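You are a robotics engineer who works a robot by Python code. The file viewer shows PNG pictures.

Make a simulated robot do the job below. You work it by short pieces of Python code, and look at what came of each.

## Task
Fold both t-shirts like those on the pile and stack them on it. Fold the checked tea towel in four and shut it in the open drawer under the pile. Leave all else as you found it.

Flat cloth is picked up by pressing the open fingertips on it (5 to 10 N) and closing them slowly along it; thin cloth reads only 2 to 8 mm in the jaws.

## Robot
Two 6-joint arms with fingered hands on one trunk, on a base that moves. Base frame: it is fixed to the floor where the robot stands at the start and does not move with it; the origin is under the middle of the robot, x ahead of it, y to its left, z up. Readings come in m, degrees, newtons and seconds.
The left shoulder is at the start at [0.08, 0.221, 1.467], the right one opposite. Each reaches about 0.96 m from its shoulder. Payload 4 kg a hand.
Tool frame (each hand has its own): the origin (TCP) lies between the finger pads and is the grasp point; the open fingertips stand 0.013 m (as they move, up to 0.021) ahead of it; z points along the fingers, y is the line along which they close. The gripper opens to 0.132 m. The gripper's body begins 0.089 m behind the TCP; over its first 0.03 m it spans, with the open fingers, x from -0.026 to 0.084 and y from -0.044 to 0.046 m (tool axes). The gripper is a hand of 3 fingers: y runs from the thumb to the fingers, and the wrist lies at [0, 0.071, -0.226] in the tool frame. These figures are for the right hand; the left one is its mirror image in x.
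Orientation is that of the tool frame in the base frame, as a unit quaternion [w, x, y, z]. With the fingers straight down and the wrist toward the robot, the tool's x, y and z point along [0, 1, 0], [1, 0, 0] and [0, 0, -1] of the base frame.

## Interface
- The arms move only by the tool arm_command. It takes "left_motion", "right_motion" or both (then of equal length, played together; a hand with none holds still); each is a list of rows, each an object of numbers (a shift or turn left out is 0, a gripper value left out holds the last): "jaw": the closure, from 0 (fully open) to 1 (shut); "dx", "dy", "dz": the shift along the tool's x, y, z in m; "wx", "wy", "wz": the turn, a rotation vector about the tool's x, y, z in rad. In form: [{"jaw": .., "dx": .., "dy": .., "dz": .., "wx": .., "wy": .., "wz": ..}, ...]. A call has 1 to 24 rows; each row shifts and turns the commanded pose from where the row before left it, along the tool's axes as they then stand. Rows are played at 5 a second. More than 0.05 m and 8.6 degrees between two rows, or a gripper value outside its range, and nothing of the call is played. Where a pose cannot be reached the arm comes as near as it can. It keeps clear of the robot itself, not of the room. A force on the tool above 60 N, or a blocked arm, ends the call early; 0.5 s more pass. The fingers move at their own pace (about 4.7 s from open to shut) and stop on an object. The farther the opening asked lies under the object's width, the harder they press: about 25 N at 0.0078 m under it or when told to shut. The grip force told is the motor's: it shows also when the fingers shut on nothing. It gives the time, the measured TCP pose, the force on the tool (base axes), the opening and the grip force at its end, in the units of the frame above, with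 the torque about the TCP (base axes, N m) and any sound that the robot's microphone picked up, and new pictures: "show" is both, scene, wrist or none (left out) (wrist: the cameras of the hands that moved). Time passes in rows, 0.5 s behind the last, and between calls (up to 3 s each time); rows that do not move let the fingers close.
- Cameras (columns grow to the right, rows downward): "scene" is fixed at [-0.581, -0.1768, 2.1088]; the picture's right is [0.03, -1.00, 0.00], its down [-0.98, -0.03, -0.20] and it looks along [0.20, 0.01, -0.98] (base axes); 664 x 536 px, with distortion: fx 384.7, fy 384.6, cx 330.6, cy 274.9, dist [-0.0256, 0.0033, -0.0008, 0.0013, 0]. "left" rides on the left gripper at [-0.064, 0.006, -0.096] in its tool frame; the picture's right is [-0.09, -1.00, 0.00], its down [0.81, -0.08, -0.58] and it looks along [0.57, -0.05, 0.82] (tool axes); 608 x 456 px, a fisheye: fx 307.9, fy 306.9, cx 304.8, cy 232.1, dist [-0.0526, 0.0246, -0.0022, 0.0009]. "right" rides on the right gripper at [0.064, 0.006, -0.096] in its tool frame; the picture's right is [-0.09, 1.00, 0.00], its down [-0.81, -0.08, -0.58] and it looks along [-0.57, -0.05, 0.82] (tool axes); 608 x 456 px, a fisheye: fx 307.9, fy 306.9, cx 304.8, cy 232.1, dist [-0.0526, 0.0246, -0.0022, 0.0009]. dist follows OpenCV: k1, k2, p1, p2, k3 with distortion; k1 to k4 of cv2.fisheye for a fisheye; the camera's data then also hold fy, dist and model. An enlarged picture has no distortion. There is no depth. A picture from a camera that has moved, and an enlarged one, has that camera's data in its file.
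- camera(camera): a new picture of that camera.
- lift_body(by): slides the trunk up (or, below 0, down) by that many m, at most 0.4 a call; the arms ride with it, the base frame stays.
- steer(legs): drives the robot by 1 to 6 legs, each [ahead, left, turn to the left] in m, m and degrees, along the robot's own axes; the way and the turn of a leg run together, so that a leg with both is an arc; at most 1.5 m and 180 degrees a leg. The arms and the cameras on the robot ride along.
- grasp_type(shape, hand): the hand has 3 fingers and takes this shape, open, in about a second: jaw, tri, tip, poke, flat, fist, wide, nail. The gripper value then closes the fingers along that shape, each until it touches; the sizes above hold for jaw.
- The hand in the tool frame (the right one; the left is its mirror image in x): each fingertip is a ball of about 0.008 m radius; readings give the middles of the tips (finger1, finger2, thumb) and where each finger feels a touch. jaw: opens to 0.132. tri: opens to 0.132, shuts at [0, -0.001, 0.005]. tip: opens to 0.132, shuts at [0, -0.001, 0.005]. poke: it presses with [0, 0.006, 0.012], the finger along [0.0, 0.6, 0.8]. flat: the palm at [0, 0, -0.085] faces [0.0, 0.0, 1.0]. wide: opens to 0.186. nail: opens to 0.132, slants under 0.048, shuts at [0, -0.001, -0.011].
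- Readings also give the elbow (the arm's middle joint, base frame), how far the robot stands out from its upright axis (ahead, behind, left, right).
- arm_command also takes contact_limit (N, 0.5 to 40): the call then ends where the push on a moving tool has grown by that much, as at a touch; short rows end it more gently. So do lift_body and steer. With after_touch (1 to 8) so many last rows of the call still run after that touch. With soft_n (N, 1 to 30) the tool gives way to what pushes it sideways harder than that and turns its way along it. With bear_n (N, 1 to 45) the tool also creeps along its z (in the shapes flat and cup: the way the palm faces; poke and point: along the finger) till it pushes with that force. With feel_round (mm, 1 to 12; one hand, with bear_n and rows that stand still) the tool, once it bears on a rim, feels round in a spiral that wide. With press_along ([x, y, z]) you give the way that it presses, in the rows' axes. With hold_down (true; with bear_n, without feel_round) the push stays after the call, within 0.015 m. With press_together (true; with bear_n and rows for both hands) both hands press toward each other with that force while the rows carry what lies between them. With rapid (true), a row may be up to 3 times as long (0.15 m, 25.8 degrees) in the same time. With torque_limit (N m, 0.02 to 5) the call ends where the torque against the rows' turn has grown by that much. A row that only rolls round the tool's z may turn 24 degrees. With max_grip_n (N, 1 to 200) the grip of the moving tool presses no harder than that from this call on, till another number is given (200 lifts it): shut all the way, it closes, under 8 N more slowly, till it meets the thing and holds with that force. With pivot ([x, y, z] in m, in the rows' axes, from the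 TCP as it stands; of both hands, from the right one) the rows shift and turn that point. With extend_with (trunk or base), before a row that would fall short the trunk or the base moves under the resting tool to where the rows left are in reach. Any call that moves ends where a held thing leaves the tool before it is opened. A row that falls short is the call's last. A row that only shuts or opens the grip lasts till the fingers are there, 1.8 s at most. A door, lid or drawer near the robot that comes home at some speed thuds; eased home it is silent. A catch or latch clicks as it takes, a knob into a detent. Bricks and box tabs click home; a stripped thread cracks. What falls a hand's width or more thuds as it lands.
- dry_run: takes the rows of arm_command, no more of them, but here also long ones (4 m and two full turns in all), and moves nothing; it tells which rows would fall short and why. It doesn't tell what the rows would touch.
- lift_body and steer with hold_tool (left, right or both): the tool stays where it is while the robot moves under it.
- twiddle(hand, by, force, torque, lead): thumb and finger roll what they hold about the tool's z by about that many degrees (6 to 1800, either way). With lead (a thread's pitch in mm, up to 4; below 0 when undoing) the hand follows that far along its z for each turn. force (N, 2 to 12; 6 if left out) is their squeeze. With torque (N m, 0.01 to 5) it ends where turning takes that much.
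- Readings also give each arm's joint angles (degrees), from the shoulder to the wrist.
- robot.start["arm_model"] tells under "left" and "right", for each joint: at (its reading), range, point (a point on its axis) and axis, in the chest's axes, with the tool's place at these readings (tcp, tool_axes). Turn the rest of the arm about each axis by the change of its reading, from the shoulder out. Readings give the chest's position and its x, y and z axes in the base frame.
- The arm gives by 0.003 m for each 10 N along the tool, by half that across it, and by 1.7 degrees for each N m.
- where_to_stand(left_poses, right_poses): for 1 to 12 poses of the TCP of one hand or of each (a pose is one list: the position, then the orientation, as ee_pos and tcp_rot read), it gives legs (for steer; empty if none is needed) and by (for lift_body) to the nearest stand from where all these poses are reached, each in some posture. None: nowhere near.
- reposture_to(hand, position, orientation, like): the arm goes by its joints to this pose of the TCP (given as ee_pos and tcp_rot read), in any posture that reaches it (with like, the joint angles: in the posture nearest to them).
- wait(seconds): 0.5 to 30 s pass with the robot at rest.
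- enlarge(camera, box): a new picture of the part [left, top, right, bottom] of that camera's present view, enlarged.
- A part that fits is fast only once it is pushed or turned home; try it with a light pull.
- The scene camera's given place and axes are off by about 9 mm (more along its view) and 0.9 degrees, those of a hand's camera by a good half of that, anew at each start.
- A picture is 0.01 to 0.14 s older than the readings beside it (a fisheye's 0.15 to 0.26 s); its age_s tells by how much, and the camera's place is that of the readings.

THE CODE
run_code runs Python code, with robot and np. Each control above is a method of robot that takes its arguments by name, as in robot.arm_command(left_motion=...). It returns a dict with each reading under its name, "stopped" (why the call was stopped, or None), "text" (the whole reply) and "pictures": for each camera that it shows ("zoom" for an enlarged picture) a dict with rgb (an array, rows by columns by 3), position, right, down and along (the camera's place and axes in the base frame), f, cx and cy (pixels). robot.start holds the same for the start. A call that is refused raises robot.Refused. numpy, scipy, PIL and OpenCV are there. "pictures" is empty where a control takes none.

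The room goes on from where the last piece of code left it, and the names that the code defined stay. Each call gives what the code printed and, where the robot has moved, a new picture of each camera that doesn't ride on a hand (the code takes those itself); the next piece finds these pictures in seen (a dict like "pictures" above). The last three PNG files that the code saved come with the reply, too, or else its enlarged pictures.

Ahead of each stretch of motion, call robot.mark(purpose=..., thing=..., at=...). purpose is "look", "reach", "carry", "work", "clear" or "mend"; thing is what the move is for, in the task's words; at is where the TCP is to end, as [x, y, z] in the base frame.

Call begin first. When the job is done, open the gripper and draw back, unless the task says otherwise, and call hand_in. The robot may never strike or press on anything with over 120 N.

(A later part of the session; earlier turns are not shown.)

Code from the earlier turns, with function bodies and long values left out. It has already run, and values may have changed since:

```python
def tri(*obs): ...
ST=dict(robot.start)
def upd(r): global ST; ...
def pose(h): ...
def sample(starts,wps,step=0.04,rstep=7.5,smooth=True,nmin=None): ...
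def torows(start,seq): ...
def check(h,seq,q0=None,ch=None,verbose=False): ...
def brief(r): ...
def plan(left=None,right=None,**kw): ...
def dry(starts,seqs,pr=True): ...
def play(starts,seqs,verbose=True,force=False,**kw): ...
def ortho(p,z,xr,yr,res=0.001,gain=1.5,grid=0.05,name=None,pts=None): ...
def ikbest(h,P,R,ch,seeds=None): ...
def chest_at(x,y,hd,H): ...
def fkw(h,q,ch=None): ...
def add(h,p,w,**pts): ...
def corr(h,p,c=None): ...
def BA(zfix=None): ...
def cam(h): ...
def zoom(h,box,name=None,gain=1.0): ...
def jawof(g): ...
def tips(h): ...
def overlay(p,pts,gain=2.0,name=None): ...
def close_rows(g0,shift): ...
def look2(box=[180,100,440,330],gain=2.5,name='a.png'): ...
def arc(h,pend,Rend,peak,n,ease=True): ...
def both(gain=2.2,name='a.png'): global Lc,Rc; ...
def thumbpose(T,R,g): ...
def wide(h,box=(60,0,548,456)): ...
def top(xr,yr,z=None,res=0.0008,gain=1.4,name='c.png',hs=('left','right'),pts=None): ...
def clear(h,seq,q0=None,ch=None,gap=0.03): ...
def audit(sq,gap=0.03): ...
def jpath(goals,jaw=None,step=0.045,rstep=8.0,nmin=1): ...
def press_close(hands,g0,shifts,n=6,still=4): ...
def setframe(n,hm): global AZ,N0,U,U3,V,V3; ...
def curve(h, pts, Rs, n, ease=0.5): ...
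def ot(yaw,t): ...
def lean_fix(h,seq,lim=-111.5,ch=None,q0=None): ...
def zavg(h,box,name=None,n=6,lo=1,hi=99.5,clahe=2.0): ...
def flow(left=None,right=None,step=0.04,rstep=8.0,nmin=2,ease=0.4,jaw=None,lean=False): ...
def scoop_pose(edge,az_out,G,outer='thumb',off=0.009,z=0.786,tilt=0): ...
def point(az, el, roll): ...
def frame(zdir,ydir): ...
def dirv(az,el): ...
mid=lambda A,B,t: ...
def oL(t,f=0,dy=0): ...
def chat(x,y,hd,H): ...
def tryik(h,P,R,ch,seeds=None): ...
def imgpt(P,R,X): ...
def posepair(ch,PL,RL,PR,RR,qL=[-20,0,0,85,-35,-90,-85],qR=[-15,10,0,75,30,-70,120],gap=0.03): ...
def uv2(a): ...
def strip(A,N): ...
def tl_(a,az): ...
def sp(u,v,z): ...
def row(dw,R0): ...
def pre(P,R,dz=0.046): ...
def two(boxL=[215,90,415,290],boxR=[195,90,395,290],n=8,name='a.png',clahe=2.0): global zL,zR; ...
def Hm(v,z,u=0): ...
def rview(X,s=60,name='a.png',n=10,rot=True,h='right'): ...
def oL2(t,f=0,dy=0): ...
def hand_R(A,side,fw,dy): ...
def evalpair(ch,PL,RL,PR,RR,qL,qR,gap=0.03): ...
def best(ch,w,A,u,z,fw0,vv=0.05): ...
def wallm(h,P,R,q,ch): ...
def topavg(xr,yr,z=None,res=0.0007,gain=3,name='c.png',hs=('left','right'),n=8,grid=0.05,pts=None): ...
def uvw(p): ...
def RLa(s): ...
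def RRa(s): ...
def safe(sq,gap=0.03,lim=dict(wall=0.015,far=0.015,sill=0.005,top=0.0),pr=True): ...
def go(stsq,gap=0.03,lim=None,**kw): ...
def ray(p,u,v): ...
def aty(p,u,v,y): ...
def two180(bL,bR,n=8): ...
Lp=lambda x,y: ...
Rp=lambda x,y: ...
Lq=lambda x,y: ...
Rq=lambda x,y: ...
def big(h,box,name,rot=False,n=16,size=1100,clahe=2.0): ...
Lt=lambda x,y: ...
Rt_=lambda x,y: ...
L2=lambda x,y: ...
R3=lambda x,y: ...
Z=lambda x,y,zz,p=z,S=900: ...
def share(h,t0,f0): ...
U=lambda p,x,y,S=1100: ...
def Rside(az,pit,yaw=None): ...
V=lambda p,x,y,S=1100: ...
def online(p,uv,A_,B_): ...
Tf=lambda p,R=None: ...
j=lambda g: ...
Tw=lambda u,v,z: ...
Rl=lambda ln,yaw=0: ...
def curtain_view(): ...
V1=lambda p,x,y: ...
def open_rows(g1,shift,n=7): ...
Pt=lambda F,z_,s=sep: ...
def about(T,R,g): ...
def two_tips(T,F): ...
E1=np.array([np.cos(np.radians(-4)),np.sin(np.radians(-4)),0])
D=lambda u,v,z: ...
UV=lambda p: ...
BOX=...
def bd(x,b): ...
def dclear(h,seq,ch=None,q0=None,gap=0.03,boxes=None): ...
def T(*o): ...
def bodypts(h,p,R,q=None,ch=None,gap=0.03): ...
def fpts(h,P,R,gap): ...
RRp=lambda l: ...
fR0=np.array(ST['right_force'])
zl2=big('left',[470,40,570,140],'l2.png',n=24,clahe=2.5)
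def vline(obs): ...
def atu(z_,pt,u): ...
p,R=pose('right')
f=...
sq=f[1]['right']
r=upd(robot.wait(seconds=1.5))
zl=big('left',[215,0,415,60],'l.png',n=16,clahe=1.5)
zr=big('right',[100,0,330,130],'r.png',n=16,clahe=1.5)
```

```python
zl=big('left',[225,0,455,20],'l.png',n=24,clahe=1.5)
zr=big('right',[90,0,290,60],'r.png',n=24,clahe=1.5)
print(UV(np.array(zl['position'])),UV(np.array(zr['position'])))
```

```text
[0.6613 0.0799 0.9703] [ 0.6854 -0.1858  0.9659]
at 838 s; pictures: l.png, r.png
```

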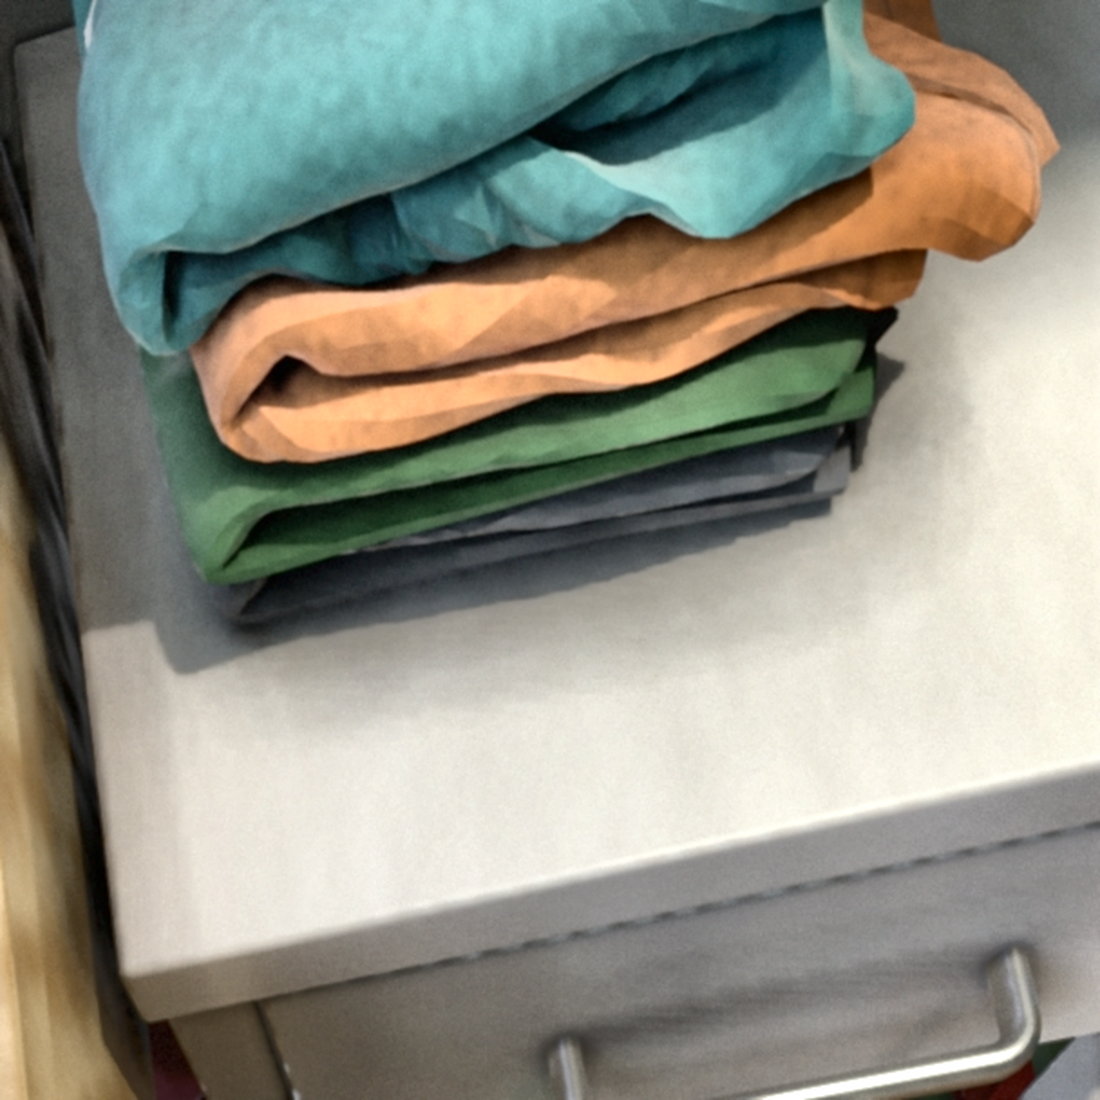

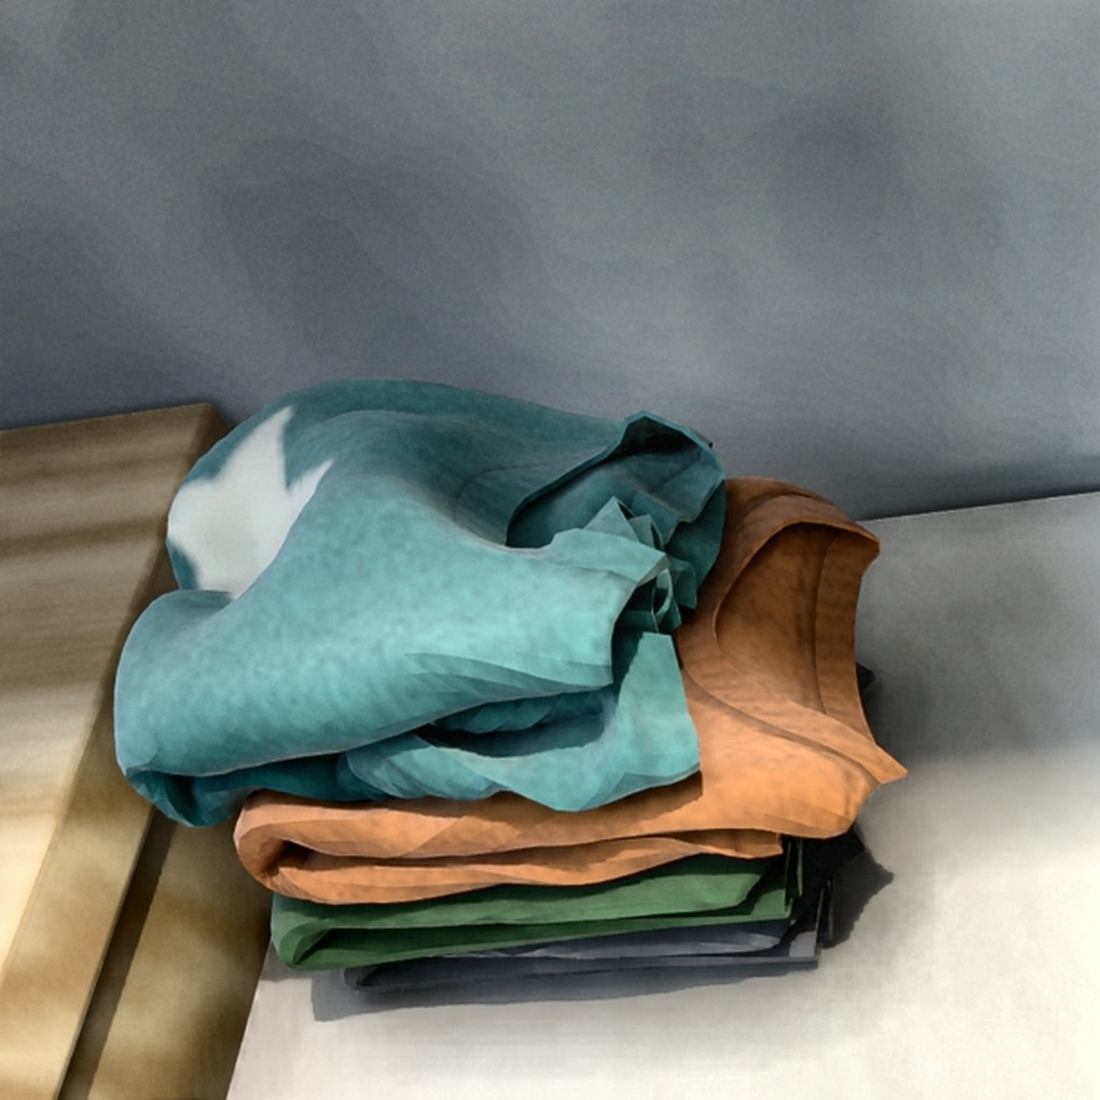

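```python
zl2=big('left',[215,0,600,230],'l.png',n=24,clahe=1.5)
for nm,a,b in [('dark fold',(245,620),(360,985)),('green fold',(215,582),(290,967)),('green end',(872,415),(787,918)),('orange fold',(235,445),(275,893)),('orange top',(270,280),(262,792)),('orange collar tip',(1058,148),(907,772)),('orange end',(912,298),(778,855)),('teal fold low',(165,353),(190,825)),('teal fold up',(150,252),(135,768)),('teal low corner',(725,238),(570,810)),('teal low end',(912,125),(698,768)),('teal top corner',(825,3),(612,683))]:
    X,e=tri(V(zl,*a),V(zr,*b));print(nm,UV(X),e)
```

```text
dark fold [0.9713 0.1034 0.7081] [0.0005, 0.0005]
green fold [0.9605 0.1082 0.7282] [0.0001, 0.0001]
green end [ 0.9612 -0.0631  0.7268] [0.0, 0.0]
orange fold [0.9698 0.0961 0.7486] [0.0011, 0.0011]
orange top [0.9821 0.0814 0.7696] [0.0002, 0.0002]
orange collar tip [ 0.9998 -0.1076  0.7421] [0.0003, 0.0003]
orange end [ 0.9678 -0.0674  0.7439] [0.0003, 0.0003]
teal fold low [0.9783 0.1083 0.765 ] [0.0, 0.0]
teal fold up [0.9782 0.1063 0.7822] [0.0, 0.0]
teal low corner [ 0.9613 -0.0173  0.7689] [0.0001, 0.0001]
teal low end [ 0.969  -0.0564  0.7723] [0.0009, 0.0009]
teal top corner [ 0.9849 -0.0376  0.7852] [0.0002, 0.0002]
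at 838 s; pictures: l.png
```

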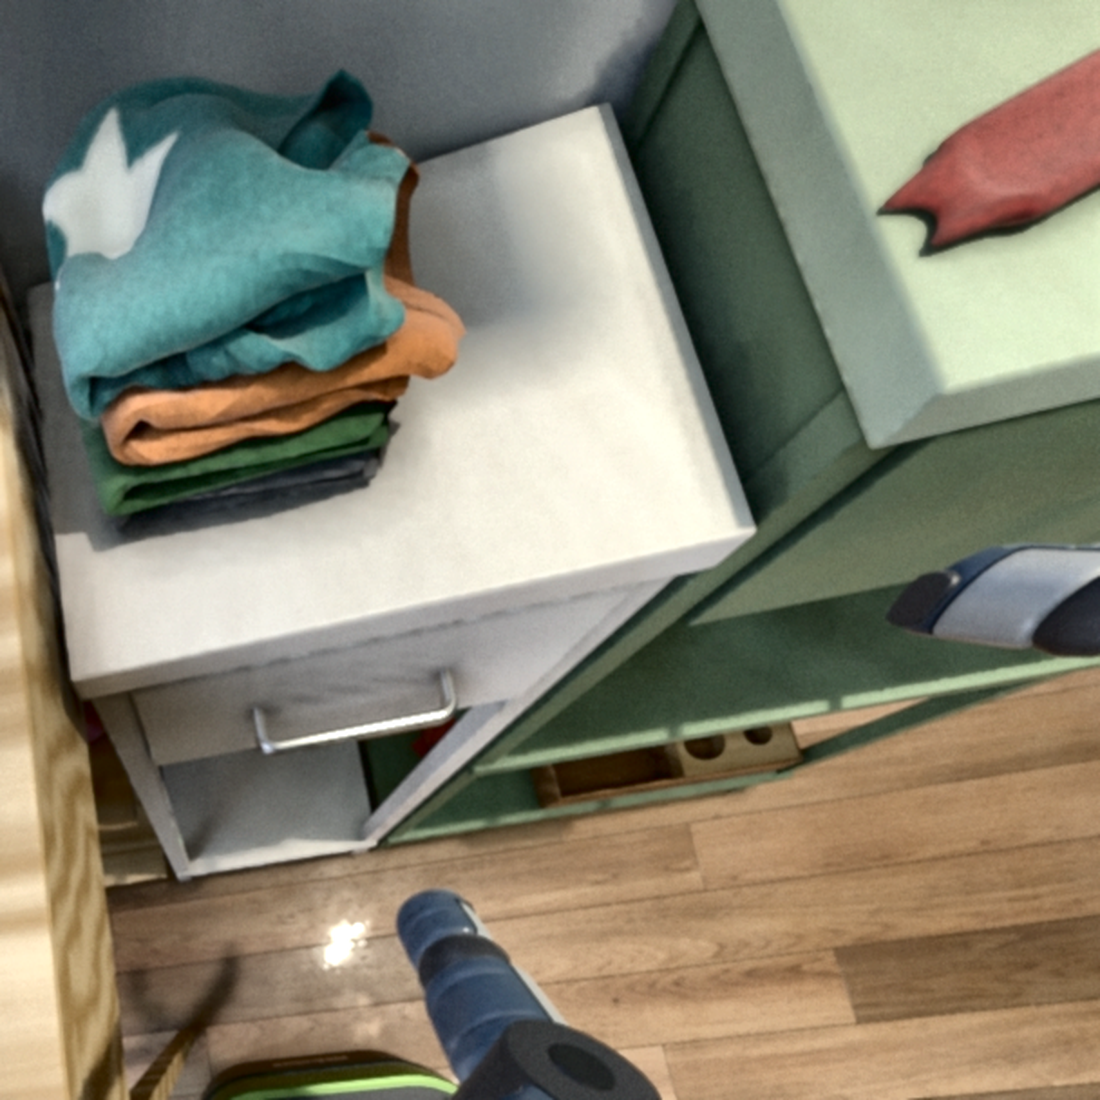

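```python
for nm,a,b in [('star tip1',(113,108),(291,407)),('star tip2',(178,133),(333,460)),('collar far tip',(343,70),(643,411)),('collar low',(282,152),(508,540)),('collar near',(335,165),(552,535)),('shoulder near',(410,163),(668,560)),('hem peak',(362,133),(615,497)),('star base',(100,255),(230,597))]:
    X,e=tri(V(zl2,*a),V(zr,*b));print(nm,UV(X),e)
```

```text
star tip1 [1.1031 0.0706 0.7984] [0.0003, 0.0003]
star tip2 [1.0597 0.0424 0.8042] [0.0, 0.0]
collar far tip [ 1.0856 -0.0416  0.7947] [0.0, 0.0]
collar low [ 1.0393 -0.0046  0.7956] [0.0034, 0.0034]
collar near [ 1.022  -0.0254  0.7998] [0.0004, 0.0004]
shoulder near [ 1.0126 -0.0576  0.7973] [0.0006, 0.0006]
hem peak [ 1.0379 -0.0408  0.7984] [0.0004, 0.0004]
star base [1.0412 0.0885 0.7862] [0.0003, 0.0003]
at 838 s; pictures: none, as the robot has not moved
```

Request:
hand_in()

```text
Handed in.
```

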